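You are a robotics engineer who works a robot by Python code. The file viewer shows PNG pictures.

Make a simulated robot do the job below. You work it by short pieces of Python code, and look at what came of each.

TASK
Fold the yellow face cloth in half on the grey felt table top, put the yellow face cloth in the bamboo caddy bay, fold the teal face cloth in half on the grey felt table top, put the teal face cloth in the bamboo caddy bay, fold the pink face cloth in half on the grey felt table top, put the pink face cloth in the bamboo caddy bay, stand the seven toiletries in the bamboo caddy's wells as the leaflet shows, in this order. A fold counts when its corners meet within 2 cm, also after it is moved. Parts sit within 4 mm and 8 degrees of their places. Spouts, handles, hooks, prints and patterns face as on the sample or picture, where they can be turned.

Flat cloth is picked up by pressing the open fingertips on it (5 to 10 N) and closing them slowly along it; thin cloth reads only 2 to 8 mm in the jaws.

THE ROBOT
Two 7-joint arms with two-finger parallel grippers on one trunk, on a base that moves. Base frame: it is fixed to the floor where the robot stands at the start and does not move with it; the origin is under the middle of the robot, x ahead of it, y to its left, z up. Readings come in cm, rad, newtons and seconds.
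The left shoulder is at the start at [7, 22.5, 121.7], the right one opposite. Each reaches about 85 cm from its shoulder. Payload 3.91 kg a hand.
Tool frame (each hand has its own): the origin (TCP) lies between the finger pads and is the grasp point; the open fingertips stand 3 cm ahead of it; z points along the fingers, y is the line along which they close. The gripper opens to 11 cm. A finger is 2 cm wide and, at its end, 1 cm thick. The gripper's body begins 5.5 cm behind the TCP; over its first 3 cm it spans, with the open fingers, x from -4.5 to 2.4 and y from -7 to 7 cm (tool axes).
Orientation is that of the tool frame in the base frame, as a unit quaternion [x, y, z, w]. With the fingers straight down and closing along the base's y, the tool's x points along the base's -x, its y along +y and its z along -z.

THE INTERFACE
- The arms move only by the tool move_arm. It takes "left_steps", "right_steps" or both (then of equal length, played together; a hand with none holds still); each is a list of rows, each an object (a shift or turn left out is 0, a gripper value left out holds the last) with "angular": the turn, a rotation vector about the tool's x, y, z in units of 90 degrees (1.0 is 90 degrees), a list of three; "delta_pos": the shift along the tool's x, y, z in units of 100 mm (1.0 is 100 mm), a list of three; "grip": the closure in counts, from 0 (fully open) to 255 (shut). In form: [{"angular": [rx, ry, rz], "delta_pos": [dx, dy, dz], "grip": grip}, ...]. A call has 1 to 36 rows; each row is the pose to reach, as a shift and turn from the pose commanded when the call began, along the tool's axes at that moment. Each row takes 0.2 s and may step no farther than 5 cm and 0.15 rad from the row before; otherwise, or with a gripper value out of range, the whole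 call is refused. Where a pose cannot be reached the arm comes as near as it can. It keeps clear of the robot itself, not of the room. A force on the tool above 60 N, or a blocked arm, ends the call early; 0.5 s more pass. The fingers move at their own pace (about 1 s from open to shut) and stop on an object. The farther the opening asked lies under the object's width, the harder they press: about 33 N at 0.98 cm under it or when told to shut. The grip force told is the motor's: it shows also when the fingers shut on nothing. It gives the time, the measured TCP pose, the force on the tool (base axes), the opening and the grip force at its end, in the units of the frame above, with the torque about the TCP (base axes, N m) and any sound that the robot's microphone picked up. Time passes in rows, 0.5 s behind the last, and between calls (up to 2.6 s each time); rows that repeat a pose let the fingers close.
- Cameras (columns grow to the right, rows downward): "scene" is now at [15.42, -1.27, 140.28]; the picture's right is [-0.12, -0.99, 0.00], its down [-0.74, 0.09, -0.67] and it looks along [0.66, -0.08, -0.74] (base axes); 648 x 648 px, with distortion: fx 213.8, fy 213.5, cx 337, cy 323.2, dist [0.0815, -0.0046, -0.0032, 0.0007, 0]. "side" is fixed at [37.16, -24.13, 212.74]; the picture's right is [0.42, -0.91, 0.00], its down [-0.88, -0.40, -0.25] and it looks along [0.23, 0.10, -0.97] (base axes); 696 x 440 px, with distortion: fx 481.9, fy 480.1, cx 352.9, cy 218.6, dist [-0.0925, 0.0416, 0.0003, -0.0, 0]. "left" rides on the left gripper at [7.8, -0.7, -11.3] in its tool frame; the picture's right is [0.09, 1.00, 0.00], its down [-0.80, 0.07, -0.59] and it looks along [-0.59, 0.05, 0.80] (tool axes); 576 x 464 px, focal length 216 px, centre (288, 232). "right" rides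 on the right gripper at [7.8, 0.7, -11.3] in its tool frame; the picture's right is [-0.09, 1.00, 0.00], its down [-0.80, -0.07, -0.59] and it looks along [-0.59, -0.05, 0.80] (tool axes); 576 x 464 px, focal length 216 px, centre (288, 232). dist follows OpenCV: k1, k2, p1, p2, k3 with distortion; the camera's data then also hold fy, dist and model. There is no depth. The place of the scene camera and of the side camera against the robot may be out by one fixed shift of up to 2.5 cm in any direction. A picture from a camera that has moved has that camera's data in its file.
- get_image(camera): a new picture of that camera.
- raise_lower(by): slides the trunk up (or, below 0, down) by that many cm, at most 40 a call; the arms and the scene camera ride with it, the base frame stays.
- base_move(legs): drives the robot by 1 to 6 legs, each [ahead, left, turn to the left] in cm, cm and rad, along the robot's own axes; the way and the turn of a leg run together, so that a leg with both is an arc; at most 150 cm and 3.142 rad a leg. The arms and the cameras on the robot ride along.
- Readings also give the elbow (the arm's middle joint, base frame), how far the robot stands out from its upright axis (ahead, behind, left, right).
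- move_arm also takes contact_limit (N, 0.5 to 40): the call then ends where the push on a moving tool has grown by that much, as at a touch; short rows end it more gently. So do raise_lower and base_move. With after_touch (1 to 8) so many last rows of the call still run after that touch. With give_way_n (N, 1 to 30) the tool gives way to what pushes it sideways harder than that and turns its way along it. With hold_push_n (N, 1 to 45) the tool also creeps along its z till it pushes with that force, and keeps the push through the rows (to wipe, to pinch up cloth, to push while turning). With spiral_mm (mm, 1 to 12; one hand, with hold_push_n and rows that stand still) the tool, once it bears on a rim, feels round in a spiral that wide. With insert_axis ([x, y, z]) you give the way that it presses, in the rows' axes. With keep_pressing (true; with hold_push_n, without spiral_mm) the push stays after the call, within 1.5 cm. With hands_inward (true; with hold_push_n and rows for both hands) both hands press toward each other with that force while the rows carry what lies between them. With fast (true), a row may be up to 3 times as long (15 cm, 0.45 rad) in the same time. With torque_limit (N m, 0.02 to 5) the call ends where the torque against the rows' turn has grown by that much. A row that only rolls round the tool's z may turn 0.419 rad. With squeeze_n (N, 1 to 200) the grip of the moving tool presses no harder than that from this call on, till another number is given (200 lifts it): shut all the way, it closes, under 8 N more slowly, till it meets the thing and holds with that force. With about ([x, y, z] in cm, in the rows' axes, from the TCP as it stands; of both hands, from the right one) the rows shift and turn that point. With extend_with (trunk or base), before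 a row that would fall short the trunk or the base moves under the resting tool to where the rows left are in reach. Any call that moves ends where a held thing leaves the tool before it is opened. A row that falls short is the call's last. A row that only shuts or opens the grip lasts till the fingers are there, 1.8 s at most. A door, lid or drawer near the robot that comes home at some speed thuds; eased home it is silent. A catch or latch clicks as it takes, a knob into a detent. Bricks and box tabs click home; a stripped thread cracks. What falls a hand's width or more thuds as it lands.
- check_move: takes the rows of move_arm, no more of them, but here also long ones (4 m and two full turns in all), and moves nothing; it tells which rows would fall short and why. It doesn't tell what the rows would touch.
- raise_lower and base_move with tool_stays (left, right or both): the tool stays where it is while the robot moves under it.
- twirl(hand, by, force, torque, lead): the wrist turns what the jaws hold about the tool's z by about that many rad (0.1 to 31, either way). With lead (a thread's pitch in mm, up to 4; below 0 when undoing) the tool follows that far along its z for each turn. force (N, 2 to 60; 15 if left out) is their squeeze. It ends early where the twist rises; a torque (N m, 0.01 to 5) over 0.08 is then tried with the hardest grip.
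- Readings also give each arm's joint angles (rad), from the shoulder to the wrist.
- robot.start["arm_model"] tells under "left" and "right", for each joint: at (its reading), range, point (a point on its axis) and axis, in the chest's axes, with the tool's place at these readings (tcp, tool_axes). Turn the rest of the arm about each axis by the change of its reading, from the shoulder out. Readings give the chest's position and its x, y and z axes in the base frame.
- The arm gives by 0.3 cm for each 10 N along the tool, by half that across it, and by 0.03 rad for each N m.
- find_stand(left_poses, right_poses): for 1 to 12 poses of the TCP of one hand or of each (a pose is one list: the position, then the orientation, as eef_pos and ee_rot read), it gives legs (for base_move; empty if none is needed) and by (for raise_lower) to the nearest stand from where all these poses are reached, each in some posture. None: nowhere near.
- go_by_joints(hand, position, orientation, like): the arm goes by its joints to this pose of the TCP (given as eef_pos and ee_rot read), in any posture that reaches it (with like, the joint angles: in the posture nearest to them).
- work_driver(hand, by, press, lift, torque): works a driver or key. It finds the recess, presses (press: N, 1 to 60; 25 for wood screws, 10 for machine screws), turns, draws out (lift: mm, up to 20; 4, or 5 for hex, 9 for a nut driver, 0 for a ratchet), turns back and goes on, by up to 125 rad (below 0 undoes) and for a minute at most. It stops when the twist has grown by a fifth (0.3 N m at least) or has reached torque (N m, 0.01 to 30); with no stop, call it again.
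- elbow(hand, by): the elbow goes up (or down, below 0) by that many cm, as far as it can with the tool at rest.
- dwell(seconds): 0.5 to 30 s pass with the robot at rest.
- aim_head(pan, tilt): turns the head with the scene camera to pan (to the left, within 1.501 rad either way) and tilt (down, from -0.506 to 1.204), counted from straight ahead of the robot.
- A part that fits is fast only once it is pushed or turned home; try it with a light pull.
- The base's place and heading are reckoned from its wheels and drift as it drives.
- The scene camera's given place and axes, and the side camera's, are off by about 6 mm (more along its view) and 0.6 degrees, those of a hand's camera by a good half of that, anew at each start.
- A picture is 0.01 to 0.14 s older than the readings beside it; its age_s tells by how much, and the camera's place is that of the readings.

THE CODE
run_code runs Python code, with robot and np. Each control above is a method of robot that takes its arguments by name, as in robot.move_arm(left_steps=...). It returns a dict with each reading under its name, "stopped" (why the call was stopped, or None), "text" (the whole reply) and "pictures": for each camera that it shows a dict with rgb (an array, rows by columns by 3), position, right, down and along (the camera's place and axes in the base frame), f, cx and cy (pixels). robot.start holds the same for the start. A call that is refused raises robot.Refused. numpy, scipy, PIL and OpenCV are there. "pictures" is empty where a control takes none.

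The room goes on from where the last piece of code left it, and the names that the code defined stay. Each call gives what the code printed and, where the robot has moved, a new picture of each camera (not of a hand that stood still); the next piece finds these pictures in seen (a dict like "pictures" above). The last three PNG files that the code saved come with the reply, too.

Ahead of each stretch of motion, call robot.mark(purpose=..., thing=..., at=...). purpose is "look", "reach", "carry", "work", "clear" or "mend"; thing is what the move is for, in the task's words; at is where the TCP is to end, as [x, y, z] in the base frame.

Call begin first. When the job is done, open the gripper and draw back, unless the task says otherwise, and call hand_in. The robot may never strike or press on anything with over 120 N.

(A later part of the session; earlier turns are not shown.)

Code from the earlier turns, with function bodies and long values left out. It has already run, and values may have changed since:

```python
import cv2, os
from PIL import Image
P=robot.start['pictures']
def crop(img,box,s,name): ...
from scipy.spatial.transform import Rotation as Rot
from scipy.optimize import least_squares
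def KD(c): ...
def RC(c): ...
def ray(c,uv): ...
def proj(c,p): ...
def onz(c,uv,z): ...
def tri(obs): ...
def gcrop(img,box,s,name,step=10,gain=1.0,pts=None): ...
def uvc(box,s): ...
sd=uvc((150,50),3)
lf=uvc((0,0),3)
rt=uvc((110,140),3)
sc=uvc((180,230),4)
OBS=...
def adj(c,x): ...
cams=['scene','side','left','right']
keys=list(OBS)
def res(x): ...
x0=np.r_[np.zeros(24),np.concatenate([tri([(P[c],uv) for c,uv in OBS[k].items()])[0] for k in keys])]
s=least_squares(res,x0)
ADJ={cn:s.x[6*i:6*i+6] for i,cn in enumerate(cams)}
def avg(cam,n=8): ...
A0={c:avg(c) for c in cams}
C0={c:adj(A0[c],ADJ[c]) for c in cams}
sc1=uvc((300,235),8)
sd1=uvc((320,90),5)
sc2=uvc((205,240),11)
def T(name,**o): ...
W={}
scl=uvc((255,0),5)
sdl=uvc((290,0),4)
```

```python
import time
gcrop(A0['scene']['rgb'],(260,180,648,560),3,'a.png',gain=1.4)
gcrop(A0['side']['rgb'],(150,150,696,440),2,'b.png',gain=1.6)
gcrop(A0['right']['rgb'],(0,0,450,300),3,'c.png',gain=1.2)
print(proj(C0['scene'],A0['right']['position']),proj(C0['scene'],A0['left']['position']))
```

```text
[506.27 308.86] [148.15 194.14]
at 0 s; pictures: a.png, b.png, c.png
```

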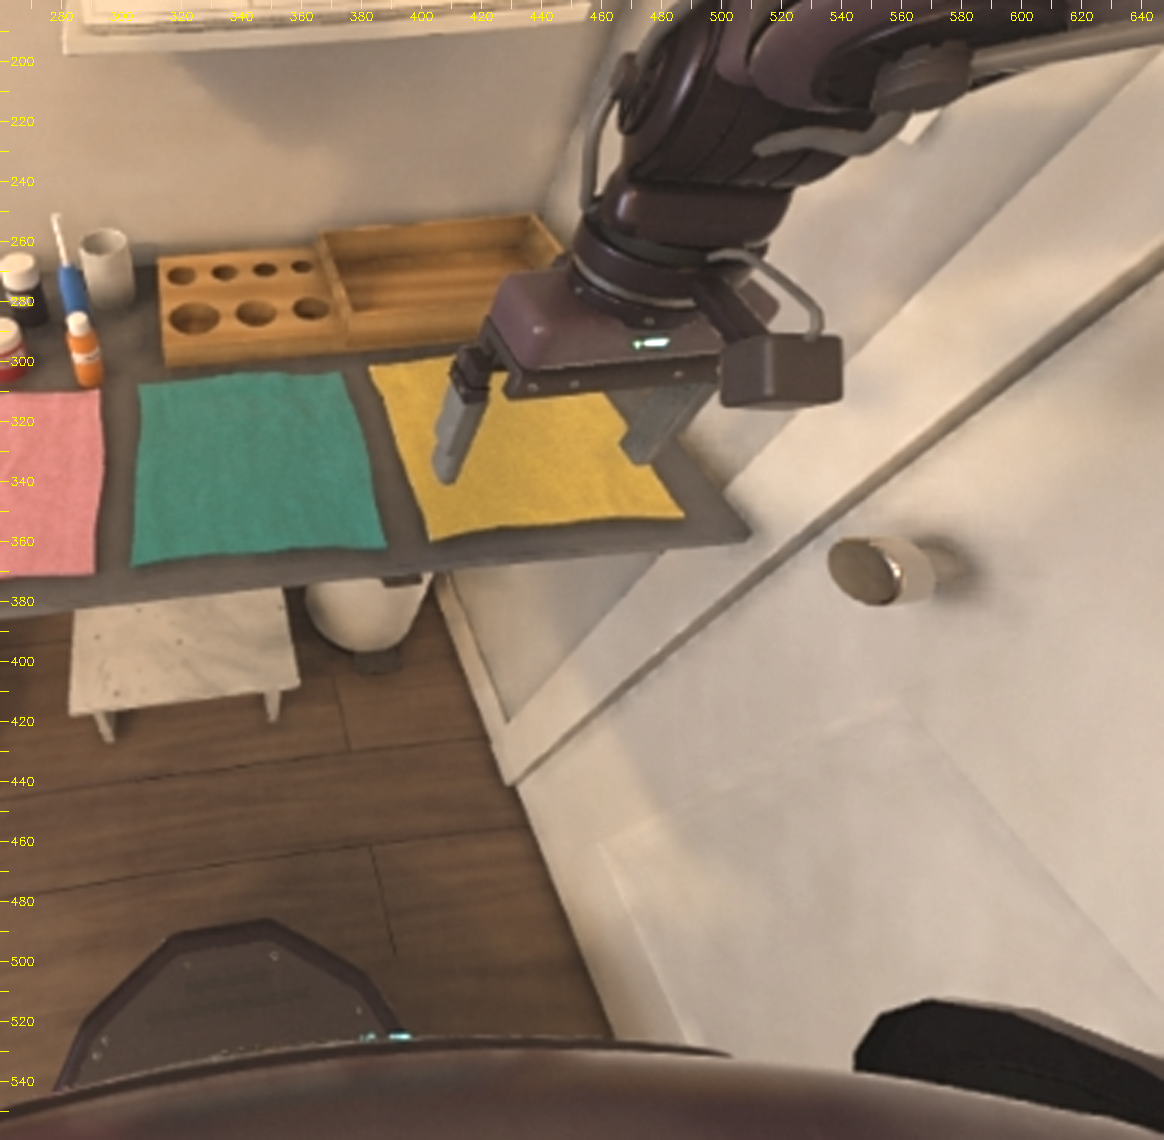

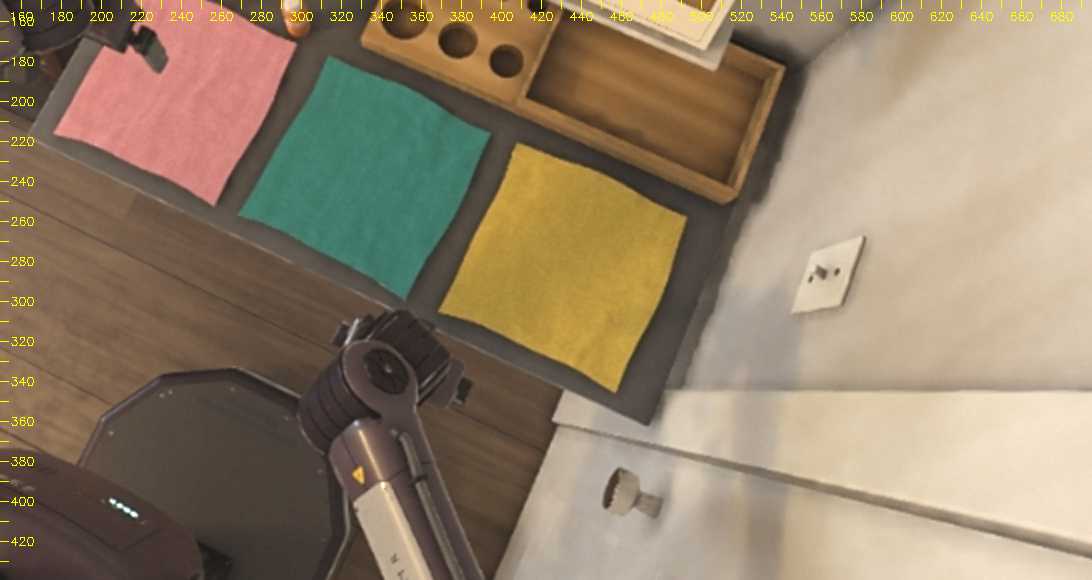

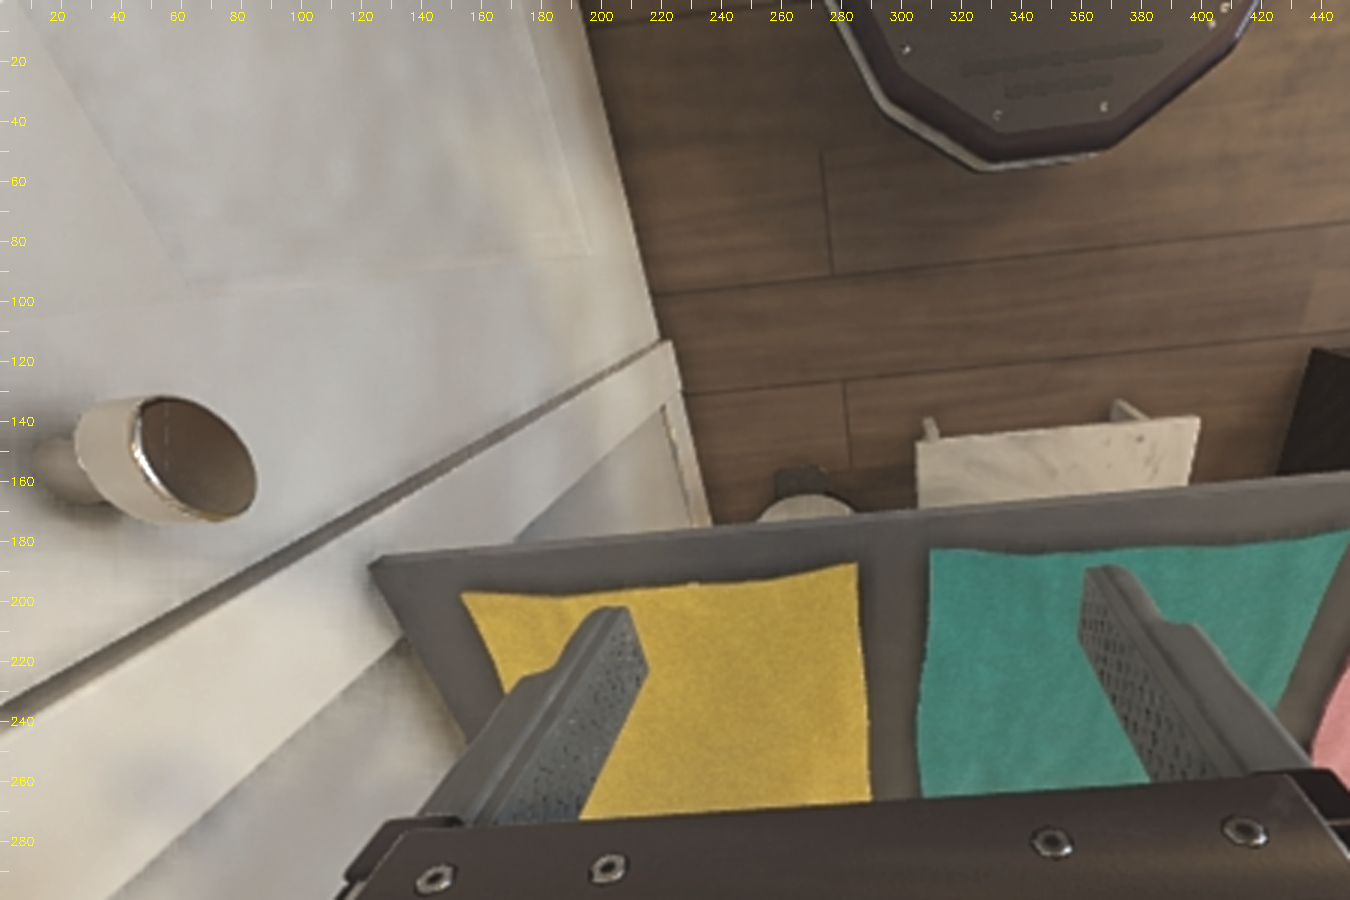

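```python
a=uvc((260,180),3); b=uvc((150,150),2); c_=uvc((0,0),3)
T('frame foot',scene=a(510,785),side=b(552,420),right=c_(672,341))
T('knob face',scene=a(863,570),side=b(614,490),right=c_(198,458))
print('door foot',onz(C0['scene'],a(612,1035),0),onz(C0['right'],c_(587,0),0),onz(C0['right'],c_(660,338),0))
print('skirting',onz(C0['right'],c_(712,525),0))
T('stool NR',scene=a(300,686),right=c_(915,441))
T('stool NL',scene=a(69,715),right=c_(1200,417))
print('stool foot',onz(C0['scene'],a(110,742),0),'pedal',onz(C0['scene'],a(378,672),2))
T('base corner',scene=a(270,919),right=c_(990,160),side=b(235,368))
T('switch corner',scene=a(910,143),side=b(865,236))
for y in(-57,-58,-59,-60):
    o,d=ray(C0['side'],b(821,272)); print('switch',o+d*(y-o[1])/d[1])
T('frame edge',scene=a(725,493),right=c_(402,637))

AM=robot.start['arm_model']
def fk(h,q,chest_p,chest_R):
    m=AM[h]; R=np.eye(3); t=np.zeros(3); pts=[]; axs=[]
    for i in range(7):
        p=np.array(m['point'][i]); ax=np.array(m['axis'][i]); ax=ax/np.linalg.norm(ax)
        pts.append(R@p+t); axs.append(R@ax)
        Ri=Rot.from_rotvec(ax*(q[i]-m['at'][i])).as_matrix()
        t=R@(p-Ri@p)+t; R=R@Ri
    tcp=R@np.array(m['tcp'])+t; Rt=R@np.array(m['tool_axes']).T
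    return chest_R@tcp+chest_p, chest_R@Rt, np.array(pts)@chest_R.T+chest_p, np.array(axs)@chest_R.T
st=robot.start
cp=np.array(st['chest position']); cR=np.array(st['chest axes']).T
for h in('left','right'):
    r=fk(h,st[h+'_joint angles'],cp,cR); print(r[0],'\n',r[2])
r=robot.check_move(right_steps=[dict(delta_pos=[-3.0,-2.4,2.0])]); print(r)
```

```text
frame foot [ 42.56 -55.93   0.54] [0.41, 0.07, 0.47]
knob face [ 35.68 -52.06  92.52] [0.13, 0.2, 0.14]
door foot [  9.61 -57.11   0.  ] [  3.59 -56.27   0.  ] [ 42.32 -57.58   0.  ]
skirting [ 74.62 -56.42   0.  ]
stool NR [ 56.68 -17.39  21.94] [0.03, 0.03]
stool NL [56.79 23.47 22.42] [0.13, 0.13]
stool foot [58.48 19.63  0.  ] pedal [ 64.94 -37.15   2.  ]
base corner [25.55 -4.47 45.07] [2.54, 6.15, 7.42]
switch corner [ 68.91 -65.01 110.37] [2.87, 2.87]
switch [ 62.99 -57.   119.12]
switch [ 63.8  -58.   116.28]
switch [ 64.6  -59.   113.43]
switch [ 65.41 -60.   110.59]
frame edge [ 50.98 -57.82  81.25] [0.16, 0.16]
[ 54.92  19.18 117.94] 
 [[  7.    15.5  121.65]
 [  7.    22.5  121.65]
 [ 12.41  25.07 128.37]
 [ 26.43  29.79 143.4 ]
 [ 50.7   14.83 141.43]
 [ 54.87  19.16 136.93]
 [ 54.87  19.16 131.43]]
[ 37.61 -22.89 110.14] 
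 [[  7.   -15.5  121.65]
 [  7.   -22.5  121.65]
 [  8.93 -28.58 128.  ]
 [ 15.23 -41.92 143.07]
 [ 33.11 -21.19 134.92]
 [ 37.58 -22.89 129.13]
 [ 37.59 -22.89 123.63]]
{'stopped': None, 'text': 'right hand would fall short: row 1 (row 1: joint 1, 2 at its end (1 is at the shoulder); short by 11.2 cm and 0.0 rad; the last pose is in reach with the trunk moved by -5.0 cm; with extend_with the robot looks for a place from which the rows are in reach)', 'right hand would fall short': 'row 1 (row 1: joint 1, 2 at its end (1 is at the shoulder); short by 11.2 cm and 0.0 rad; the last pose is in reach with the trunk moved by -5.0 cm; with extend_with the robot looks for a place from which the rows are in reach)', 'pictures': {}}
at 0 s; pictures: scene, side
```

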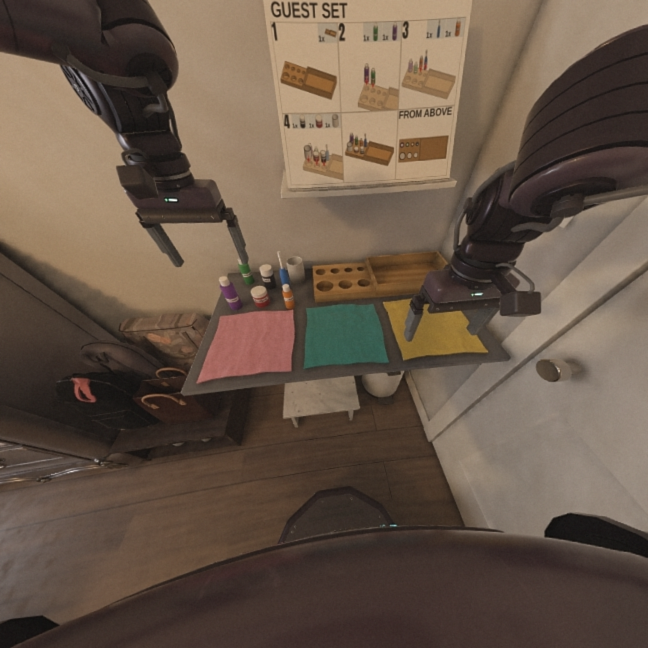

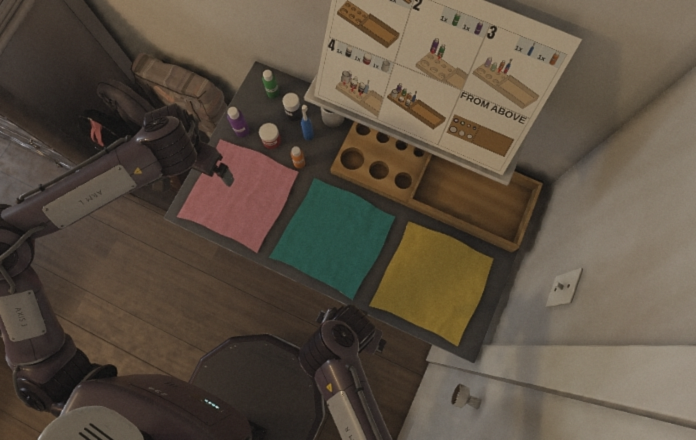

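```python
print(tri([(C0['scene'],a(270,919)),(C0['right'],c_(990,160))]),tri([(C0['scene'],a(178,930)),(C0['right'],c_(1112,148))]))
def spheres(h,q,cp,cR,gap=11.):
    tcp,R,p,ax=fk(h,q,cp,cR); S=[]
    for t in np.linspace(0,1,6): S.append((*(p[1]+(p[3]-p[1])*t),6.0 if t<.9 else 6.5,0))
    u=(p[4]-p[5])/np.linalg.norm(p[4]-p[5])
    w=p[5]+u*6.0
    for t in np.linspace(0.15,1,7): S.append((*(p[3]+(w-p[3])*t),5.5-1.3*t,1))
    S.append((*(p[5]+u*7.0),4.2,2)); S.append((*p[5],4.8,2))
    def t_(x,y,z,r,k=3): S.append((*(tcp+R@np.array([x,y,z])),r,k))
    t_(0,0,-14,4.3)
    for y in(-5,-2.5,0,2.5,5): t_(-1,y,-10,3.3); 
    for y in(-5.2,-2.6,0,2.6,5.2):
        for x in(-2.7,0.6): t_(x,y,-7.2,1.9)
    t_(8.3,0,-12.3,3.0,4)
    for s in(-1,1):
        for z,r in((-4.5,1.3),(-2.5,1.2),(-.5,1.1),(1,1.),(2.2,.8)): t_(0,s*(gap/2+.6),z,r,5)
    return np.array(S)
def overlay(c,Ss,name,s=2,gain=1.5):
    im=np.clip(cv2.resize(c['rgb'],None,fx=s,fy=s,interpolation=cv2.INTER_CUBIC)*float(gain),0,255).astype(np.uint8)
    for S in Ss:
        for x,y,z,r,k in S:
            p=np.array([x,y,z]); d=p-c['position']; L=np.linalg.norm(d); d=d/L
            if d@c['along']<.35 or L<r*1.5: continue
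            e1=np.cross(d,[0,0,1.]); e1/=np.linalg.norm(e1); e2=np.cross(d,e1)
            th=np.linspace(0,6.283,30)[:,None]
            uv=proj(c,p+r*(np.cos(th)*e1+np.sin(th)*e2))
            cv2.polylines(im,[((uv+.5)*s).astype(np.int32)],True,(0,255,0),1)
    Image.fromarray(im).save(name)
Ss=[spheres(h,st[h+'_joint angles'],cp,cR) for h in('left','right')]
overlay(C0['side'],Ss,'a.png'); overlay(C0['scene'],Ss,'b.png')
```

```text
(array([25.53, -6.94, 21.19]), [0.09, 0.09]) (array([25.73,  6.14, 25.02]), [0.15, 0.15])
at 0 s; pictures: a.png, b.png
```

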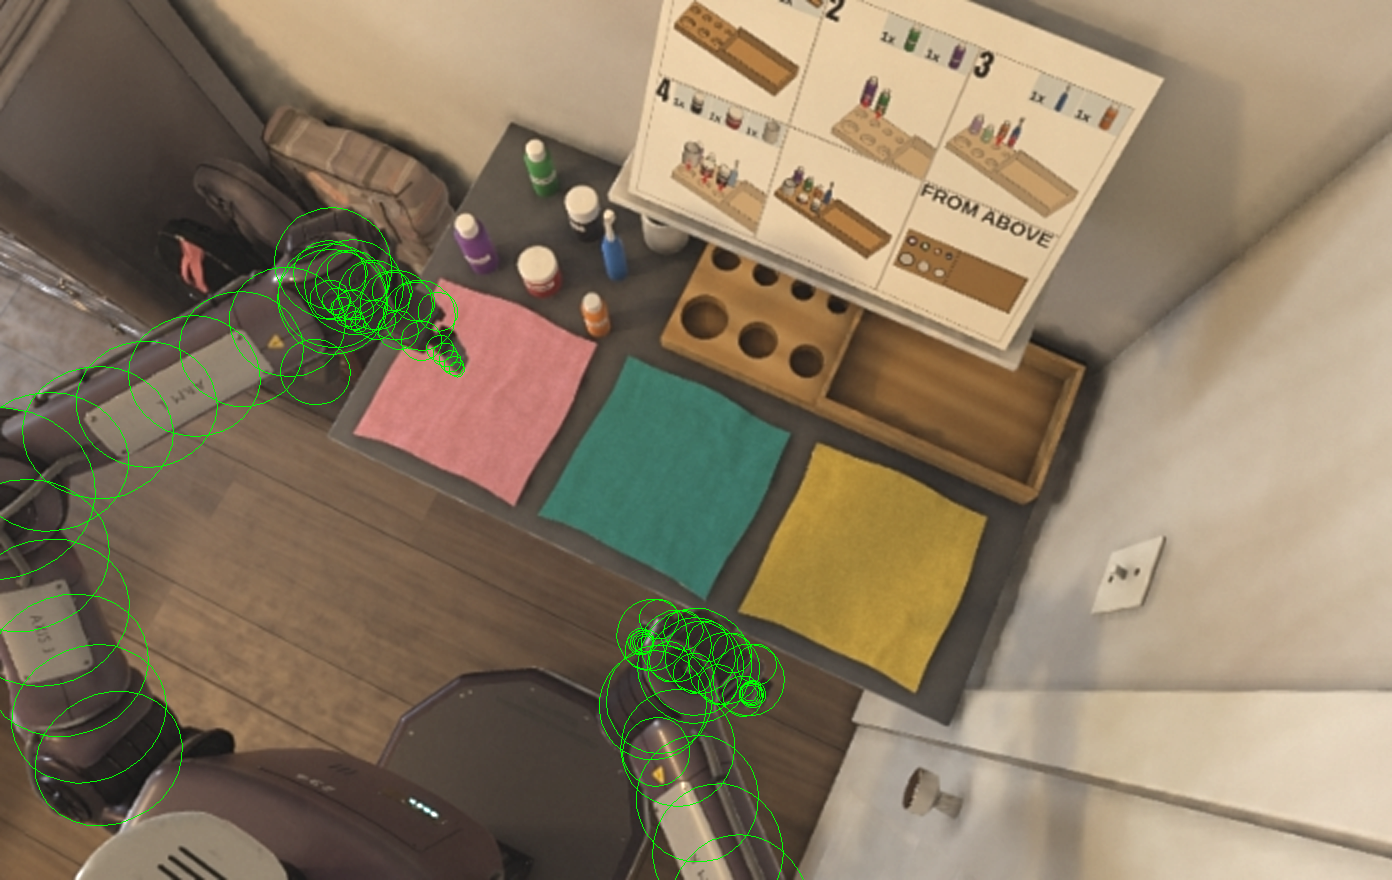

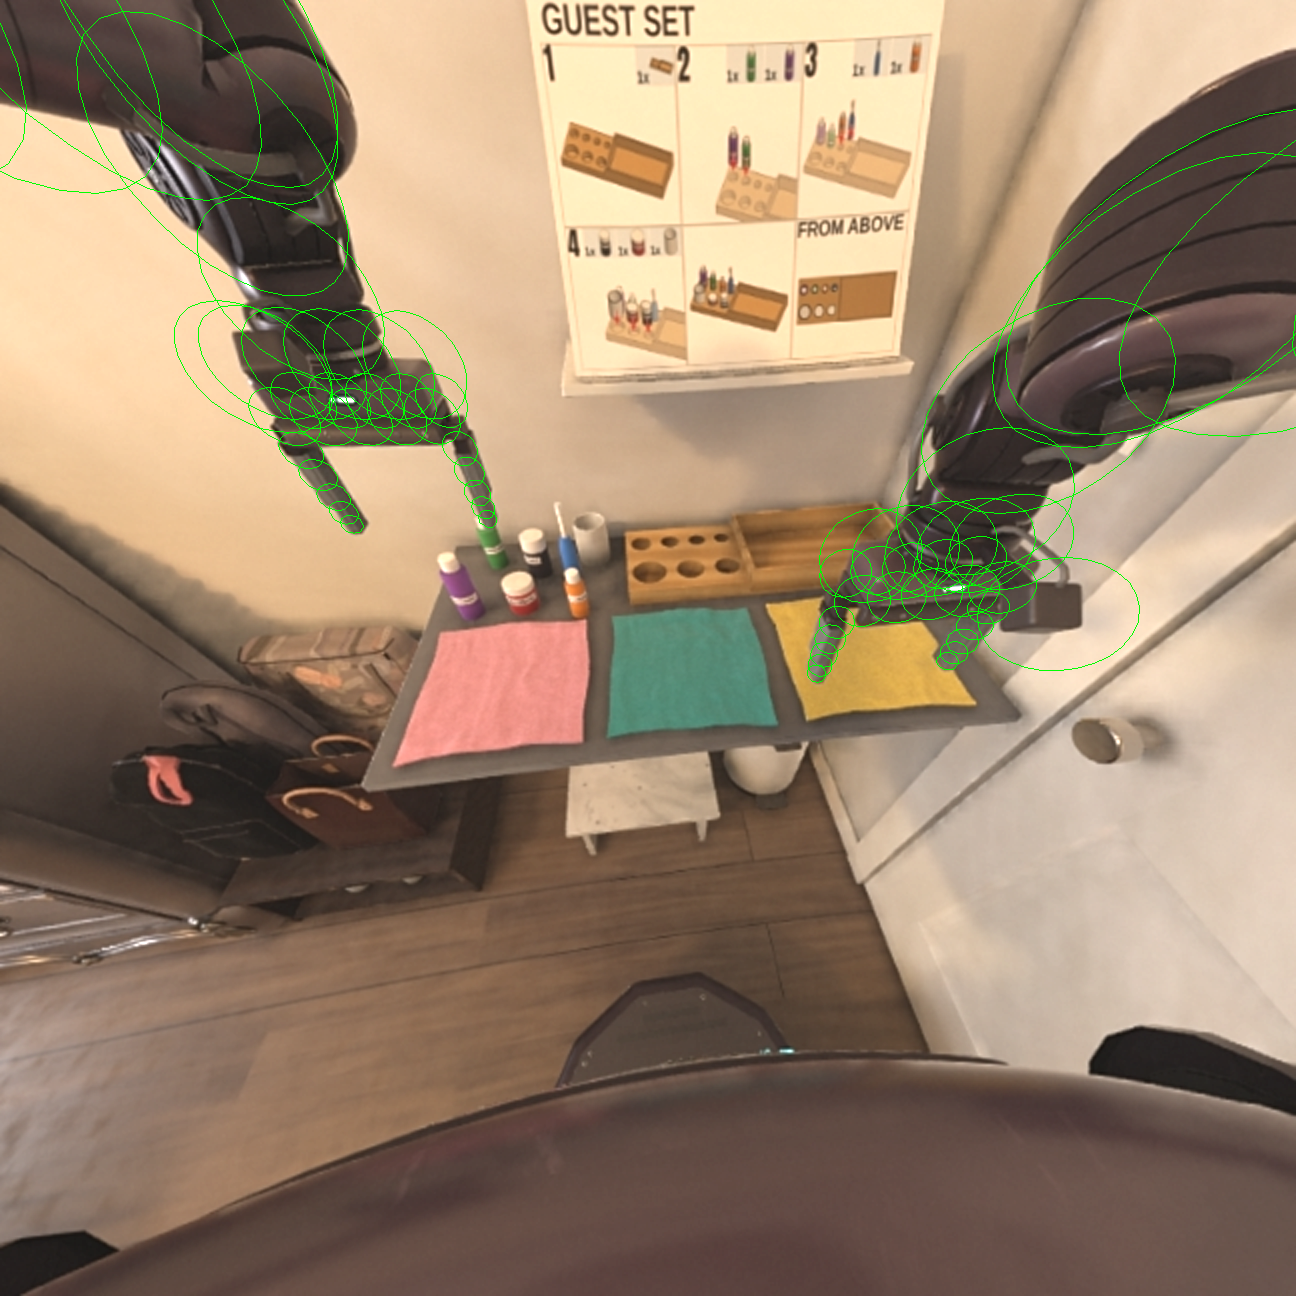

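```python
ZT=83.8
def Rz(a): return Rot.from_euler('z',a,degrees=True).as_matrix()
def Ry(a): return Rot.from_euler('y',a,degrees=True).as_matrix()
def Rx(a): return Rot.from_euler('x',a,degrees=True).as_matrix()
DOWN=np.diag([-1.,1,-1])
def ori(spin=0,tilt=0,lean=0,yaw=0):
    # spin about own axis (camera side: 0 robot, -90 left, 90 right, 180 far); tilt>0 fingers point ahead; lean>0 hand leans to +y
    return Rz(yaw)@Rx(-lean)@Ry(-tilt)@Rz(spin)@DOWN
def rod(ax,a):
    K=np.array([[0,-ax[2],ax[1]],[ax[2],0,-ax[0]],[-ax[1],ax[0],0]]); return np.eye(3)+np.sin(a)*K+(1-np.cos(a))*K@K
AMn={h:dict(p=np.array(m['point']),a=np.array(m['axis'])/np.linalg.norm(m['axis'],axis=1)[:,None],at=np.array(m['at']),tcp=np.array(m['tcp']),R=Rot.from_matrix(np.array(m['tool_axes']).T).as_matrix(),rng=np.array(m['range'])) for h,m in AM.items()}
def fk(h,q,cp,cR):
    m=AMn[h]; R=np.eye(3); t=np.zeros(3); pts=np.zeros((7,3)); axs=np.zeros((7,3))
    for i in range(7):
        p=m['p'][i]; pts[i]=R@p+t; axs[i]=R@m['a'][i]
        Ri=rod(m['a'][i],q[i]-m['at'][i]); t=R@(p-Ri@p)+t; R=R@Ri
    return cR@(R@m['tcp']+t)+cp, cR@R@m['R'], pts@cR.T+cp, axs@cR.T
def chest(bx,by,hd,dz=0): return np.array([bx,by,121.63+dz])+Rz(hd)@np.array([.45,0,0]), Rz(hd)
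BOX={'wallR':([-100,-90,0],[200,-57.7,250]),'frame':([42,-90,0],[51.5,-55.8,250]),'knob':([32.5,-60,89.5],[38.8,-51.8,95.6]),
'switch':([59,-60,109],[69,-56,123]),'back':([99.5,-90,0],[130,150,250]),'shelf':([78,-40.3,118.2],[100,6.4,121]),
'leaf1':([79,-39,120],[100,4.5,126]),'leaf2':([82,-39,126],[100,4.5,150]),'table':([44.6,-55.2,80.5],[100,37.4,ZT]),
'block':([75.8,-23.2,ZT],[96.3,0.7,87.2]),'bayN':([75.9,-54.2,ZT],[77.1,-22.3,89.5]),'bayF':([95,-54.2,ZT],[96.3,-22.3,89.5]),
'bayL':([75.9,-23.4,ZT],[96.3,-22.3,89.5]),'bayR':([75.9,-54.2,ZT],[96.3,-53,89.5])}
OBJ={'purple':[77.35,29.63,1.9,ZT,96.0],'red':[77.88,20.22,2.6,ZT,90.1],'black':[88.03,18.07,2.3,ZT,92.7],'orange':[75.09,9.98,1.5,ZT,93.3],'green':[91.98,27.09,1.7,ZT,94.5],'brush':[84.33,11.26,1.4,ZT,101],'cup':[92.0,7.45,3.1,ZT,92.5]}
def spheres(h,q,cp,cR,gap=11.):
    tcp,R,p,ax=fk(h,q,cp,cR); S=[]
    for t in np.linspace(0,1,6): S.append((*(p[1]+(p[3]-p[1])*t),6.0 if t<.9 else 7,0))
    u=(p[4]-p[5])/np.linalg.norm(p[4]-p[5]); w=p[5]+u*4.5
    for t in np.linspace(0.15,1,7): S.append((*(p[3]+(w-p[3])*t),6-1.0*t,1))
    S.append((*(p[5]+u*6.0),4.5,2)); S.append((*p[5],5.0,2))
    return np.r_[np.array(S),handsph(tcp,R,gap)]
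def handsph(tcp,R,gap):
    L=[(0,0,-14,4.3,3)]+[(-1,y,-10.3,3.2,3) for y in(-4.3,-2.1,0,2.1,4.3)]+[(x,y,-7,1.6,3) for y in(-5.5,-2.7,0,2.7,5.5) for x in(-3,-1,1)]+[(8.2,0,-12.2,2.6,4)]
    L+=[(0,s*(gap/2+o),z,r,5) for s in(-1,1) for z,r,o in((-4.5,1.3,.9),(-2.5,1.15,.8),(-.5,1.1,.7),(1,1.,.5),(2.3,.7,.5))]
    L=np.array(L,float); L[:,:3]=L[:,:3]@R.T+tcp; return L
def clear(S,skip=(),fing=False):
    out={}
    if not fing: S=S[S[:,4]<5]
    for k,(lo,hi) in BOX.items():
        if k in skip: continue
        d=np.maximum(np.array(lo)-S[:,:3],S[:,:3]-np.array(hi)); out[k]=(np.linalg.norm(np.maximum(d,0),axis=1)+np.minimum(d.max(1),0)-S[:,3]).min()
    for k,(x,y,r,z0,z1) in OBJ.items():
        if k in skip: continue
        d=np.c_[np.hypot(S[:,0]-x,S[:,1]-y)-r,np.maximum(z0-S[:,2],S[:,2]-z1)]; out[k]=(np.linalg.norm(np.maximum(d,0),axis=1)+np.minimum(d.max(1),0)-S[:,3]).min()
    return out
def jac(tcp,p,ax): return np.r_[np.cross(ax,tcp-p).T,ax.T*20]
def ik(h,P_,R_,cp,cR,q0,it=60,null=0.0):
    q=np.array(q0,float); rg=AMn[h]['rng']
    for i in range(it):
        tcp,R,p,ax=fk(h,q,cp,cR); e=np.r_[P_-tcp,20*cv2.Rodrigues(R_@R.T)[0].ravel()]
        if np.linalg.norm(e)<.02 and (null==0 or i>8): break
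        J=jac(tcp,p,ax); w=np.ones(7)
        for _ in range(2):
            Jw=J*w; Ji=Jw.T@np.linalg.inv(Jw@Jw.T+1.0*np.eye(6)); dq=w*(Ji@e)
            if null:
                g=np.clip(.45-(q-rg[:,0]),0,9)-np.clip(.45-(rg[:,1]-q),0,9); dq+=null*w*(g-Ji@(Jw@g))
            bad=((q<=rg[:,0]+.021)&(dq<0))|((q>=rg[:,1]-.021)&(dq>0))
            if not bad.any(): break
            w[bad]=0
        m=np.abs(dq).max()
        if m>.3: dq*=.3/m
        q=np.clip(q+dq,rg[:,0]+.02,rg[:,1]-.02)
    return q,np.linalg.norm(e)
def margin(h,q):
    rg=AMn[h]['rng']; return min((q-rg[:,0]).min(),(rg[:,1]-q).min())
def sols(h,P_,R_,cp,cR,n=25,seed=0):
    rs=np.random.RandomState(seed); rg=AMn[h]['rng']; out=[]
    for i in range(n):
        q,e=ik(h,P_,R_,cp,cR,rs.uniform(rg[:,0],rg[:,1]),it=50,null=.3)
        if e<.1: out.append(q)
    return out
def tip2tcp(tip,R): return np.array(tip,float)-3*R[:,2]
def worst(d): k=min(d,key=d.get); return k,round(float(d[k]),1)
t0=time.time()
cp_,cR_=chest(22,-6,-20,-3)
for h,y in(('left',-27),('right',-47.5)):
  for spin in(-90,90):
    for tip,tl in(([70,y,84],0),([49,y,85],0),([90,y,86],30)):
        R=ori(spin,tl); ss=sols(h,tip2tcp(tip,R),R,cp_,cR_,n=14)
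        print(h,spin,tip,len(ss))
        for q in sorted(ss,key=lambda q:-margin(h,q))[:3]:
            print('    ',q,fk(h,q,cp_,cR_)[2][3],worst(clear(spheres(h,q,cp_,cR_,3))))
print(time.time()-t0)
```

```text
left -90 [70, -27, 84] 6
     [ 0.51 -0.26 -0.47  1.38  0.05 -1.95 -0.74] [48.07 -0.73 94.55] ('bayN', 2.9)
     [ 0.51 -0.26 -0.48  1.38  0.08 -1.95 -0.76] [48.17 -0.65 94.55] ('bayN', 2.9)
     [ 0.53 -0.24 -0.53  1.37  0.23 -1.95 -0.86] [48.79 -0.29 94.67] ('bayN', 2.9)
left -90 [49, -27, 85] 0
left -90 [90, -27, 86] 8
     [ 1.14 -0.02 -0.87  0.75 -1.01 -1.17  0.42] [ 61.64   1.21 107.43] ('bayL', 1.9)
     [ 0.94 -0.04 -0.65  0.93 -0.55 -1.39 -0.12] [ 59.09   1.9  102.39] ('bayL', 1.9)
     [ 0.88 -0.06 -0.63  0.99 -0.24 -1.43 -0.42] [ 57.85   1.72 100.89] ('bayL', 1.9)
left 90 [70, -27, 84] 7
     [ 1.89 -0.13 -2.31  1.26 -0.89  0.53 -1.33] [ 61.14  -1.98 126.88] ('bayN', 2.9)
     [ 1.6  -0.01 -1.83  1.11 -1.35  0.14 -1.66] [ 63.66   0.4  119.18] ('bayN', 2.9)
     [ 1.55 -0.   -1.75  1.09 -1.41  0.07 -1.69] [ 63.74   0.58 117.92] ('bayN', 2.9)
left 90 [49, -27, 85] 5
     [ 1.73 -0.13 -1.84  1.72 -1.25  0.12 -0.95] [ 61.67  -2.71 123.  ] ('shelf', 9.5)
     [ 1.72 -0.13 -1.84  1.71 -1.27  0.11 -0.95] [ 61.75  -2.66 122.67] ('shelf', 9.3)
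     [ 1.68 -0.12 -1.8   1.7  -1.31  0.08 -0.97] [ 62.    -2.49 121.6 ] ('shelf', 9.0)
left 90 [90, -27, 86] 8
     [ 0.87 -0.07 -0.63  0.99 -0.17 -1.43  2.65] [ 57.61   1.6  100.69] ('bayL', 0.9)
     [ 0.85 -0.08 -0.63  1.   -0.03 -1.43  2.52] [ 57.15   1.3  100.34] ('bayL', 0.9)
     [ 1.32 -0.04 -1.24  0.65 -1.16 -0.83 -2.4 ] [ 62.64  -0.04 112.02] ('bayL', 0.9)
right -90 [70, -47.5, 84] 5
     [ 1.69  0.48 -2.02  1.14 -1.25  0.26 -2.81] [ 42.35 -50.37 121.28] ('frame', -1.6)
     [ 1.69  0.48 -2.02  1.14 -1.26  0.26 -2.82] [ 42.33 -50.39 121.19] ('frame', -1.6)
     [ 0.58  0.02 -0.03  1.37  0.08 -1.95  1.16] [ 37.75 -36.05  94.68] ('bayN', 2.9)
right -90 [49, -47.5, 85] 2
     [ 1.59  1.2  -1.75  2.04 -1.43 -0.06 -2.66] [ 23.39 -59.43 118.63] ('wallR', -8.7)
     [ 1.58  1.2  -1.74  2.04 -1.43 -0.06 -2.66] [ 23.38 -59.43 118.55] ('wallR', -8.7)
right -90 [90, -47.5, 86] 9
     [ 0.96  0.03 -0.04  0.72 -0.53 -1.13  1.77] [ 44.83 -39.1  103.26] ('bayR', 1.9)
     [ 0.93 -0.01  0.02  0.76 -0.4  -1.17  1.62] [ 44.83 -37.92 102.58] ('bayR', 1.9)
     [ 1.67  0.18 -2.38  0.72 -0.52  0.4  -2.55] [ 47.41 -43.53 120.24] ('bayR', 1.9)
right 90 [70, -47.5, 84] 7
     [ 1.56  0.51 -1.75  1.08 -1.4   0.08  0.23] [ 41.94 -50.93 118.02] ('frame', -2.1)
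     [ 0.58 -0.02  0.05  1.37 -0.11 -1.95 -1.84] [ 38.07 -35.21  94.7 ] ('wallR', -0.6)
     [ 0.58 -0.02  0.06  1.36 -0.14 -1.95 -1.83] [ 38.12 -35.13  94.71] ('wallR', -0.6)
right 90 [49, -47.5, 85] 3
     [-0.92  2.11  0.61  2.08 -1.09  0.1   0.58] [ 25.59 -57.87 127.38] ('wallR', -7.2)
     [-0.7   2.42  0.22  2.12 -0.71  0.22  0.71] [ 29.43 -53.28 134.95] ('wallR', -2.6)
     [ 1.58  1.2  -1.74  2.04 -1.43 -0.06  0.48] [ 23.38 -59.43 118.57] ('wallR', -8.7)
right 90 [90, -47.5, 86] 12
     [ 1.1   0.15 -0.36  0.57 -0.83 -0.89 -0.92] [ 45.39 -42.31 106.91] ('wallR', -0.6)
     [ 1.02  0.09 -0.18  0.65 -0.7  -1.03 -1.13] [ 45.02 -40.9  104.86] ('wallR', -0.6)
     [ 1.01  0.08 -0.15  0.66 -0.67 -1.05 -1.18] [ 44.96 -40.57 104.51] ('wallR', -0.6)
1.206103801727295
at 0 s; pictures: none, as the robot has not moved
```

```python
import itertools
Q0={'left':np.array([0.6,-0.1,-0.5,1.2,0.1,-1.7,-0.75]),'right':np.array([0.6,0.05,0,1.2,0.05,-1.7,1.2])}
def evalstand(b,keys,spins=(-90,-90),verbose=False):
    cp_,cR_=chest(*b); sc_=[]
    for h,spin in zip(('left','right'),spins):
        q=Q0[h].copy(); q[6]+=(0 if spin==-90 else (np.pi if h=='left' else -np.pi))
        for tip,tl,ln in keys[h]:
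            R=ori(spin,tl,ln); q,e=ik(h,tip2tcp(tip,R),R,cp_,cR_,q,it=40,null=.5)
            cl=clear(spheres(h,q,cp_,cR_,3),skip=('bayN','bayL','bayR','bayF','table','block'))
            sc_.append(min(margin(h,q)*20,min(cl.values()),(q[3]-.35)*10)-e*5)
            if verbose: print(h,tip,tl,q,round(e,2),fk(h,q,cp_,cR_)[2][3],worst(cl))
    return min(sc_)
KY={h:[([70,y,84],0,0),([59,y,92],10,0),([49,y,85],25,0),([58,y,84],0,0),([78,y,101],45,0),([89.5,y,86],30,0)] for h,y in(('left',-27),('right',-47.5))}
t0=time.time(); out=[]
for b in itertools.product((16,22,26),(-4,-10,-16),(0,-12,-24,-36),(0,6,12)):
    out.append((evalstand(b,KY),b))
out.sort(reverse=True); print(time.time()-t0)
for o in out[:12]: print(o)
evalstand(out[0][1],KY,verbose=True)
```

```text
5.07978367805481
(np.float64(-0.031081437802630868), (26, -10, -12, 12))
(np.float64(-0.047063077293042405), (22, -16, -12, 12))
(np.float64(-0.047903556335550934), (22, -10, -12, 12))
(np.float64(-0.05163479800318006), (26, -10, -24, 12))
(np.float64(-0.05185108711117477), (26, -16, -24, 12))
(np.float64(-0.05494433232201107), (26, -16, 0, 12))
(np.float64(-0.05538430656041518), (26, -16, -12, 12))
(np.float64(-0.06063257208145817), (26, -4, -24, 12))
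(np.float64(-0.06088215363378108), (26, -4, -12, 6))
(np.float64(-0.07015609714049678), (26, -4, -24, 6))
(np.float64(-0.14864705269315315), (16, -16, -12, 6))
(np.float64(-0.2931367595182117), (22, -10, -24, 6))
left [70, -27, 84] 0 [ 0.32 -0.24 -0.62  1.2   0.05 -1.6  -0.75] 0.01 [ 46.37   0.26 106.86] ('shelf', 9.6)
left [59, -27, 92] 10 [ 0.25 -0.02 -1.07  1.73  0.16 -1.82 -0.46] 0.01 [ 45.18   6.47 104.89] ('shelf', 17.9)
left [49, -27, 85] 25 [ 0.45  0.05 -1.72  1.67  0.25 -1.71  0.09] 0.0 [ 50.1    7.33 106.56] ('orange', 20.1)
left [58, -27, 84] 0 [ 0.1  -0.12 -0.87  1.51  0.05 -1.67 -0.54] 0.01 [ 40.83   4.7  104.38] ('shelf', 18.4)
left [78, -27, 101] 45 [ 0.78  0.15 -1.3   1.64  0.1  -1.63 -0.22] 0.0 [ 59.04   8.69 112.75] ('shelf', 4.7)
left [89.5, -27, 86] 30 [ 0.75 -0.13 -0.91  0.78 -0.09 -1.11 -0.4 ] 0.01 [ 56.95   0.83 112.91] ('shelf', 7.0)
right [70, -47.5, 84] 0 [ 0.2   0.03  0.09  1.45  0.08 -1.66  1.19] 0.0 [ 35.85 -36.05 104.74] ('switch', 4.1)
right [59, -47.5, 92] 10 [-0.19 -0.1   0.25  2.11  0.16 -1.75  0.94] 0.01 [ 25.19 -30.14 103.95] ('frame', 3.7)
right [49, -47.5, 85] 25 [-0.64 -0.02  0.6   2.14 -1.07 -0.88  1.97] 0.01 [ 11.91 -30.39 108.59] ('knob', 0.0)
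right [58, -47.5, 84] 0 [-0.02 -0.18  0.54  1.78 -1.   -1.74  1.8 ] 0.01 [ 30.22 -29.35 103.97] ('frame', 2.5)
right [78, -47.5, 101] 45 [ 0.15 -0.05  0.41  1.88 -0.98 -1.16  1.98] 0.01 [ 34.49 -34.1  104.31] ('switch', 1.9)
right [89.5, -47.5, 86] 30 [ 0.53  0.15 -0.03  0.98 -0.44 -0.95  1.78] 0.0 [ 43.85 -41.12 109.23] ('switch', 4.1)
at 0 s; pictures: none, as the robot has not moved
```

```python
KY={h:[([62,y,102],0,0),([70,y,84],0,0),([59,y,92],8,8),([49,y,85],10,15),([45,y,85],10,15),([58,y,84],0,0),([78,y,101],45,8),([89.5,y,86],30,8)] for h,y in(('left',-27),('right',-47.3))}
def evalstand(b,keys,spins=(-90,-90),verbose=False):
    cp_,cR_=chest(*b); sc_=[]
    for h,spin in zip(('left','right'),spins):
        q=Q0[h].copy(); q[6]+=(0 if spin==-90 else (np.pi if h=='left' else -np.pi))
        for tip,tl,ln in keys[h]:
            R=ori(spin,tl,ln); q,e=ik(h,tip2tcp(tip,R),R,cp_,cR_,q,it=40,null=.5)
            S=spheres(h,q,cp_,cR_,3)
            cl=clear(S,skip=('bayN','bayL','bayR','bayF','table','block')); cl2=clear(S[S[:,4]<2])
            sc_.append(min(margin(h,q)*20,min(cl2.values())*.7,(q[3]-.35)*14)-e*5)
            if verbose: print(h,tip,tl,q,round(e,2),fk(h,q,cp_,cR_)[2][3],worst(cl),worst(cl2))
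    return min(sc_)
out=[]
for b in itertools.product((18,21,24,27),(-6,-10,-14),(-5,-12,-19,-26),(6,10,14)):
    out.append((round(evalstand(b,KY),2),b))
out.sort(reverse=True)
for o in out[:12]: print(o)
evalstand(out[0][1],KY,verbose=True)
```

```text
(np.float64(-8.64), (21, -6, -19, 14))
(np.float64(-10.09), (18, -10, -12, 14))
(np.float64(-10.14), (24, -6, -26, 14))
(np.float64(-10.22), (21, -10, -19, 14))
(np.float64(-11.1), (18, -14, -12, 14))
(np.float64(-11.42), (27, -6, -26, 14))
(np.float64(-11.42), (24, -6, -19, 14))
(np.float64(-11.98), (21, -14, -19, 14))
(np.float64(-12.37), (21, -10, -12, 14))
(np.float64(-12.41), (24, -10, -19, 14))
(np.float64(-12.98), (24, -10, -26, 14))
(np.float64(-13.02), (24, -6, -12, 14))
left [62, -27, 102] 0 [ 0.37 -0.22 -0.65  1.59  0.15 -1.99 -0.69] 1.06 [ 43.91   1.66 109.33] ('shelf', 9.1) ('shelf', 13.9)
left [70, -27, 84] 0 [ 0.49 -0.27 -0.45  0.93  0.04 -1.48 -0.75] 0.01 [ 46.38  -0.22 111.23] ('shelf', 9.6) ('shelf', 11.2)
left [59, -27, 92] 8 [ 0.17 -0.07 -0.79  1.65  0.15 -1.64 -0.58] 0.0 [ 40.06   7.6  106.55] ('shelf', 17.5) ('table', 16.2)
left [49, -27, 85] 10 [ 0.02  0.1  -1.06  1.7   0.25 -1.34 -0.4 ] 0.0 [ 37.02  13.56 105.68] ('knob', 22.8) ('table', 16.2)
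left [45, -27, 85] 10 [ 0.05  0.13 -1.22  1.73  0.34 -1.35 -0.33] 0.0 [ 37.88  14.19 105.77] ('knob', 22.6) ('table', 16.0)
left [58, -27, 84] 0 [ 0.21 -0.18 -0.71  1.31  0.05 -1.59 -0.57] 0.0 [ 39.96   4.22 107.37] ('shelf', 18.4) ('table', 17.0)
left [78, -27, 101] 45 [ 0.72  0.2  -1.18  1.52  0.22 -1.44 -0.27] 0.0 [ 55.57  10.35 113.95] ('shelf', 4.7) ('shelf', 12.0)
left [89.5, -27, 86] 30 [ 0.85 -0.15 -0.74  0.47 -0.1  -0.84 -0.4 ] 0.01 [ 54.95  -0.14 117.51] ('shelf', 6.3) ('shelf', 6.3)
right [62, -47.3, 102] 0 [ 0.31  0.08 -0.01  1.73  0.19 -1.99  1.06] 1.81 [ 30.1  -35.41 107.89] ('switch', 4.2) ('switch', 6.3)
right [70, -47.3, 84] 0 [ 0.54 -0.01  0.01  0.95  0.16 -1.49  1.08] 0.0 [ 36.66 -34.72 111.02] ('switch', 4.3) ('switch', 6.1)
right [59, -47.3, 92] 8 [ 0.04  0.11 -0.05  1.79  0.22 -1.66  1.07] 0.0 [ 22.45 -33.69 106.  ] ('frame', 5.2) ('frame', 8.5)
right [49, -47.3, 85] 10 [-0.36  0.2  -0.06  1.94  0.25 -1.35  1.1 ] 0.0 [ 10.62 -32.22 107.36] ('knob', 3.4) ('knob', 10.9)
right [45, -47.3, 85] 10 [-0.49  0.15  0.02  2.03  0.22 -1.3   1.07] 0.0 [  7.37 -29.87 108.55] ('knob', 2.3) ('knob', 11.0)
right [58, -47.3, 84] 0 [ 0.12  0.02  0.08  1.5   0.13 -1.62  1.02] 0.0 [ 25.43 -31.95 106.17] ('frame', 4.0) ('frame', 6.2)
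right [78, -47.3, 101] 45 [ 0.29 -0.17  0.21  1.6  -0.18 -1.12  1.14] 0.01 [ 31.78 -28.39 107.92] ('switch', 5.3) ('switch', 7.4)
right [89.5, -47.3, 86] 30 [ 0.87 -0.06 -0.03  0.4   0.   -0.71  1.27] 1.39 [ 43.8  -35.52 117.93] ('wallR', 7.1) ('shelf', 8.0)
at 0 s; pictures: none, as the robot has not moved
```

```python
KY={h:[([64,y,100],25,0),([70,y,84],0,0),([59,y,92],10,8),([49,y,85],10,15),([45,y,85],10,15),([58,y,84],0,0),([78,y,101],45,8),([89.5,y,86],30,8)] for h,y in(('left',-27),('right',-47.3))}
out=[]
for b in itertools.product((20,23,26),(-6,-9,-12),(-5,-12,-19,-26),(7,10,13)):
    out.append((round(evalstand(b,KY),2),b))
out.sort(reverse=True)
for o in out[:12]: print(o)
evalstand(out[0][1],KY,verbose=True)
```

```text
(np.float64(3.04), (23, -12, -12, 13))
(np.float64(2.62), (20, -12, -12, 13))
(np.float64(2.47), (23, -9, -19, 13))
(np.float64(2.43), (26, -9, -12, 13))
(np.float64(2.39), (23, -12, -19, 13))
(np.float64(2.33), (20, -12, -12, 10))
(np.float64(2.29), (26, -12, -12, 13))
(np.float64(2.2), (23, -9, -12, 13))
(np.float64(2.14), (26, -12, -5, 13))
(np.float64(1.98), (26, -6, -19, 13))
(np.float64(1.79), (23, -9, -12, 10))
(np.float64(1.74), (26, -9, -19, 13))
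left [64, -27, 100] 25 [ 0.46  0.09 -1.1   1.84  0.13 -1.85 -0.4 ] 0.01 [ 48.71   6.56 108.24] ('shelf', 13.1) ('table', 17.4)
left [70, -27, 84] 0 [ 0.36 -0.23 -0.54  1.14  0.04 -1.56 -0.82] 0.01 [ 44.52  -1.54 108.19] ('shelf', 9.6) ('shelf', 11.6)
left [59, -27, 92] 10 [ 0.11  0.03 -0.89  1.81  0.14 -1.66 -0.6 ] 0.0 [ 38.92   7.02 104.97] ('shelf', 17.9) ('table', 14.9)
left [49, -27, 85] 10 [-0.03  0.22 -1.12  1.86  0.23 -1.35 -0.43] 0.0 [ 35.45  13.18 104.96] ('knob', 22.8) ('table', 16.1)
left [45, -27, 85] 10 [ 0.03  0.26 -1.31  1.89  0.33 -1.36 -0.34] 0.0 [ 37.21  14.14 105.24] ('knob', 22.6) ('table', 15.7)
left [58, -27, 84] 0 [ 0.11 -0.11 -0.78  1.49  0.05 -1.64 -0.62] 0.0 [ 38.18   3.14 105.33] ('shelf', 18.4) ('table', 15.5)
left [78, -27, 101] 45 [ 0.69  0.25 -1.21  1.68  0.18 -1.45 -0.28] 0.0 [ 54.75  10.09 112.47] ('shelf', 4.7) ('shelf', 12.1)
left [89.5, -27, 86] 30 [ 0.71 -0.08 -0.76  0.79 -0.12 -0.95 -0.46] 0.0 [ 53.87   0.65 113.08] ('shelf', 7.4) ('shelf', 7.4)
right [64, -47.3, 100] 25 [-0.06 -0.18  0.19  2.16  0.2  -1.67  0.93] 0.01 [ 26.53 -30.69 105.03] ('frame', 4.1) ('frame', 6.2)
right [70, -47.3, 84] 0 [ 0.28  0.01  0.01  1.32  0.2  -1.61  1.15] 0.0 [ 35.31 -37.93 106.5 ] ('switch', 4.3) ('switch', 6.0)
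right [59, -47.3, 92] 10 [-0.19  0.15 -0.05  2.05  0.25 -1.67  1.19] 0.0 [ 20.67 -38.98 105.18] ('frame', 5.2) ('frame', 8.0)
right [49, -47.3, 85] 10 [-0.58  0.35 -0.15  2.13  0.34 -1.34  1.34] 0.0 [  9.68 -42.25 109.85] ('knob', 3.4) ('wallR', 8.4)
right [45, -47.3, 85] 10 [-0.74  0.32 -0.1   2.21  0.35 -1.26  1.3 ] 0.0 [  6.04 -40.86 112.16] ('knob', 2.3) ('wallR', 9.8)
right [58, -47.3, 84] 0 [-0.11 -0.    0.11  1.77  0.1  -1.66  1.15] 0.0 [ 24.04 -35.33 104.65] ('frame', 4.0) ('frame', 5.6)
right [78, -47.3, 101] 45 [ 0.09 -0.12  0.15  1.87 -0.13 -1.16  1.25] 0.01 [ 30.44 -33.02 105.19] ('switch', 5.3) ('switch', 7.0)
right [89.5, -47.3, 86] 30 [ 0.6  -0.01 -0.07  0.85  0.03 -0.91  1.36] 0.0 [ 43.46 -38.91 111.09] ('wallR', 6.7) ('switch', 8.0)
at 0 s; pictures: none, as the robot has not moved
```

```python
BY=(23,-11,-13,12)
cpY,cRY=chest(*BY)
QP={}
for h,y in(('left',-27),('right',-47.3)):
    R=ori(-90,30,0); q,e=ik(h,tip2tcp([66,y+(1 if h=='left' else 1.5),101],R),R,cpY,cRY,{'left':[.46,.09,-1.1,1.84,.13,-1.85,-.4],'right':[-.06,-.1,.1,2.1,.2,-1.67,.93]}[h],null=.5)
    QP[h]=q; print(h,q,e)
cp1,cR1=chest(5,9,0,12)
for h in('left','right'):
    q0=np.array(st[h+'_joint angles'])
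    for t in np.linspace(0,1,11):
        q=q0+(QP[h]-q0)*t; tcp,R,p,ax=fk(h,q,cp1,cR1)
        print(h,round(t,1),tcp,R[:,2],p[3],worst(clear(spheres(h,q,cp1,cR1),fing=True)))
import inspect
print([m for m in dir(robot) if not m.startswith('_')])
```

```text
left [ 0.53  0.13 -1.12  1.86  0.1  -1.85 -0.35] 0.008343677393651107
right [-0.02 -0.16  0.1   2.15  0.41 -1.63  0.8 ] 0.01082485448266382
left 0.0 [ 59.93  28.24 130.14] [ 0.01  0.   -1.  ] [ 31.34  38.86 155.49] ('shelf', 24.3)
left 0.1 [ 62.73  23.29 121.83] [ 0.1   0.03 -0.99] [ 35.17  38.23 151.61] ('shelf', 18.9)
left 0.2 [ 63.8   16.25 114.56] [ 0.21 -0.05 -0.98] [ 38.21  37.61 147.08] ('shelf', 13.0)
left 0.3 [ 62.98   8.07 109.29] [ 0.31 -0.21 -0.93] [ 40.34  37.02 142.05] ('shelf', 10.1)
left 0.4 [ 60.89   0.15 106.67] [ 0.41 -0.39 -0.83] [ 41.5   36.45 136.7 ] ('shelf', 12.8)
left 0.5 [ 58.58  -6.02 106.58] [ 0.51 -0.52 -0.69] [ 41.64  35.91 131.22] ('shelf', 15.4)
left 0.6 [ 56.91  -9.33 107.93] [ 0.62 -0.54 -0.57] [ 40.75  35.4  125.8 ] ('shelf', 16.4)
left 0.7 [ 56.02  -9.36 109.17] [ 0.73 -0.46 -0.51] [ 38.87  34.93 120.63] ('shelf', 16.8)
left 0.8 [ 55.19  -6.46 108.96] [ 0.78 -0.28 -0.55] [ 36.06  34.48 115.89] ('shelf', 17.6)
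left 0.9 [ 53.14  -1.67 106.87] [ 0.72 -0.07 -0.69] [ 32.41  34.07 111.74] ('table', 16.6)
left 1.0 [ 48.81   3.72 103.59] [ 0.49  0.11 -0.87] [ 28.04  33.69 108.33] ('table', 14.1)
right 0.0 [ 42.65 -13.84 122.29] [ 0.01 -0.   -1.  ] [ 20.14 -32.85 155.15] ('wallR', 17.8)
right 0.1 [ 48.15 -13.06 123.09] [ 0.27  0.25 -0.93] [ 18.1  -38.07 149.81] ('wallR', 12.6)
right 0.2 [ 53.34 -13.34 125.44] [ 0.54  0.41 -0.74] [ 16.09 -41.64 143.27] ('wallR', 9.1)
right 0.3 [ 57.65 -15.58 128.45] [ 0.76  0.44 -0.47] [ 14.31 -43.33 135.96] ('wallR', 7.4)
right 0.4 [ 60.6  -19.89 130.64] [ 0.92  0.32 -0.22] [ 12.89 -43.02 128.39] ('wallR', 7.7)
right 0.5 [ 61.94 -25.41 130.56] [ 0.99  0.09 -0.07] [ 11.94 -40.73 121.08] ('wallR', 10.0)
right 0.6 [ 61.73 -30.45 127.37] [ 0.98 -0.17 -0.08] [ 11.5  -36.62 114.55] ('leaf1', 13.9)
right 0.7 [ 60.34 -33.03 121.33] [ 0.9  -0.36 -0.24] [ 11.53 -30.95 109.26] ('shelf', 12.8)
right 0.8 [ 58.23 -31.57 113.85] [ 0.78 -0.38 -0.49] [ 11.97 -24.11 105.59] ('shelf', 13.6)
right 0.9 [ 55.81 -25.49 107.15] [ 0.64 -0.21 -0.74] [ 12.69 -16.56 103.8 ] ('table', 17.4)
right 1.0 [ 53.27 -15.57 103.6 ] [ 0.49  0.11 -0.87] [ 13.53  -8.8  104.03] ('table', 14.1)
['Refused', 'start']
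at 0 s; pictures: none, as the robot has not moved
```

```python
LAST=dict(st)
def upd(r,show=True):
    for k,v in r.items():
        if k not in('pictures','text'): LAST[k]=v
    if show: print(r['text'])
    return r
def pose(h): return np.array(LAST[h+'_eef_pos'],float),Rot.from_quat(LAST[h+'_ee_rot']).as_matrix()
def chestnow():
    R=np.array(LAST['chest axes'],float).T; U,_,V=np.linalg.svd(R); return np.array(LAST['chest position'],float),U@V
def qnow(h): return np.array(LAST[h+'_joint angles'],float)
robot.mark(purpose='reach',thing='yellow face cloth',at=[65,-27,103])
upd(robot.raise_lower(by=12),False)
upd(robot.base_move(legs=[[5,9,0]]))
```

```text
clock: 3.8
left_eef_pos: [60.55, 28.43, 129.6]
left_ee_rot: [0.0, 1.0, -0.001, -0.002]
left_contact_force: [0.7, 0.4, -0.5]
left_ft_torque: [-0.01, 0.3, -0.04]
left_finger_gap: 11.0
left_grasp_force: 0.1
left_joint angles: [2.466, 0.29, -2.407, 1.326, -1.358, 0.929, 2.335]
left_elbow: [31.4, 38.8, 155.4]
right_eef_pos: [43.19, -13.71, 121.99]
right_ee_rot: [0.002, 1.0, -0.002, -0.002]
right_contact_force: [0.3, 1.3, -0.7]
right_ft_torque: [0.06, 0.0, 0.0]
right_finger_gap: 11.0
right_grasp_force: 0.0
right_joint angles: [-0.291, 2.4, 0.607, 2.232, -1.129, 0.691, 2.779]
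right_elbow: [20.1, -32.9, 155.1]
trunk travel left (down, up): [-83.1, 10.9]
robot x, y, heading: [4.85, 9.04, 0.005]
stands out: [61.0, 26.0, 38.0, 49.0]
chest position: [5.7, 9.25, 133.56]
chest axes: [[1.0, -0.0005, -0.0053], [0.0004, 1.0, -0.0019], [0.0053, 0.0019, 1.0]]
head pan, tilt: [-0.12, 0.836]
at 4 s; pictures: scene, right, left, side
```

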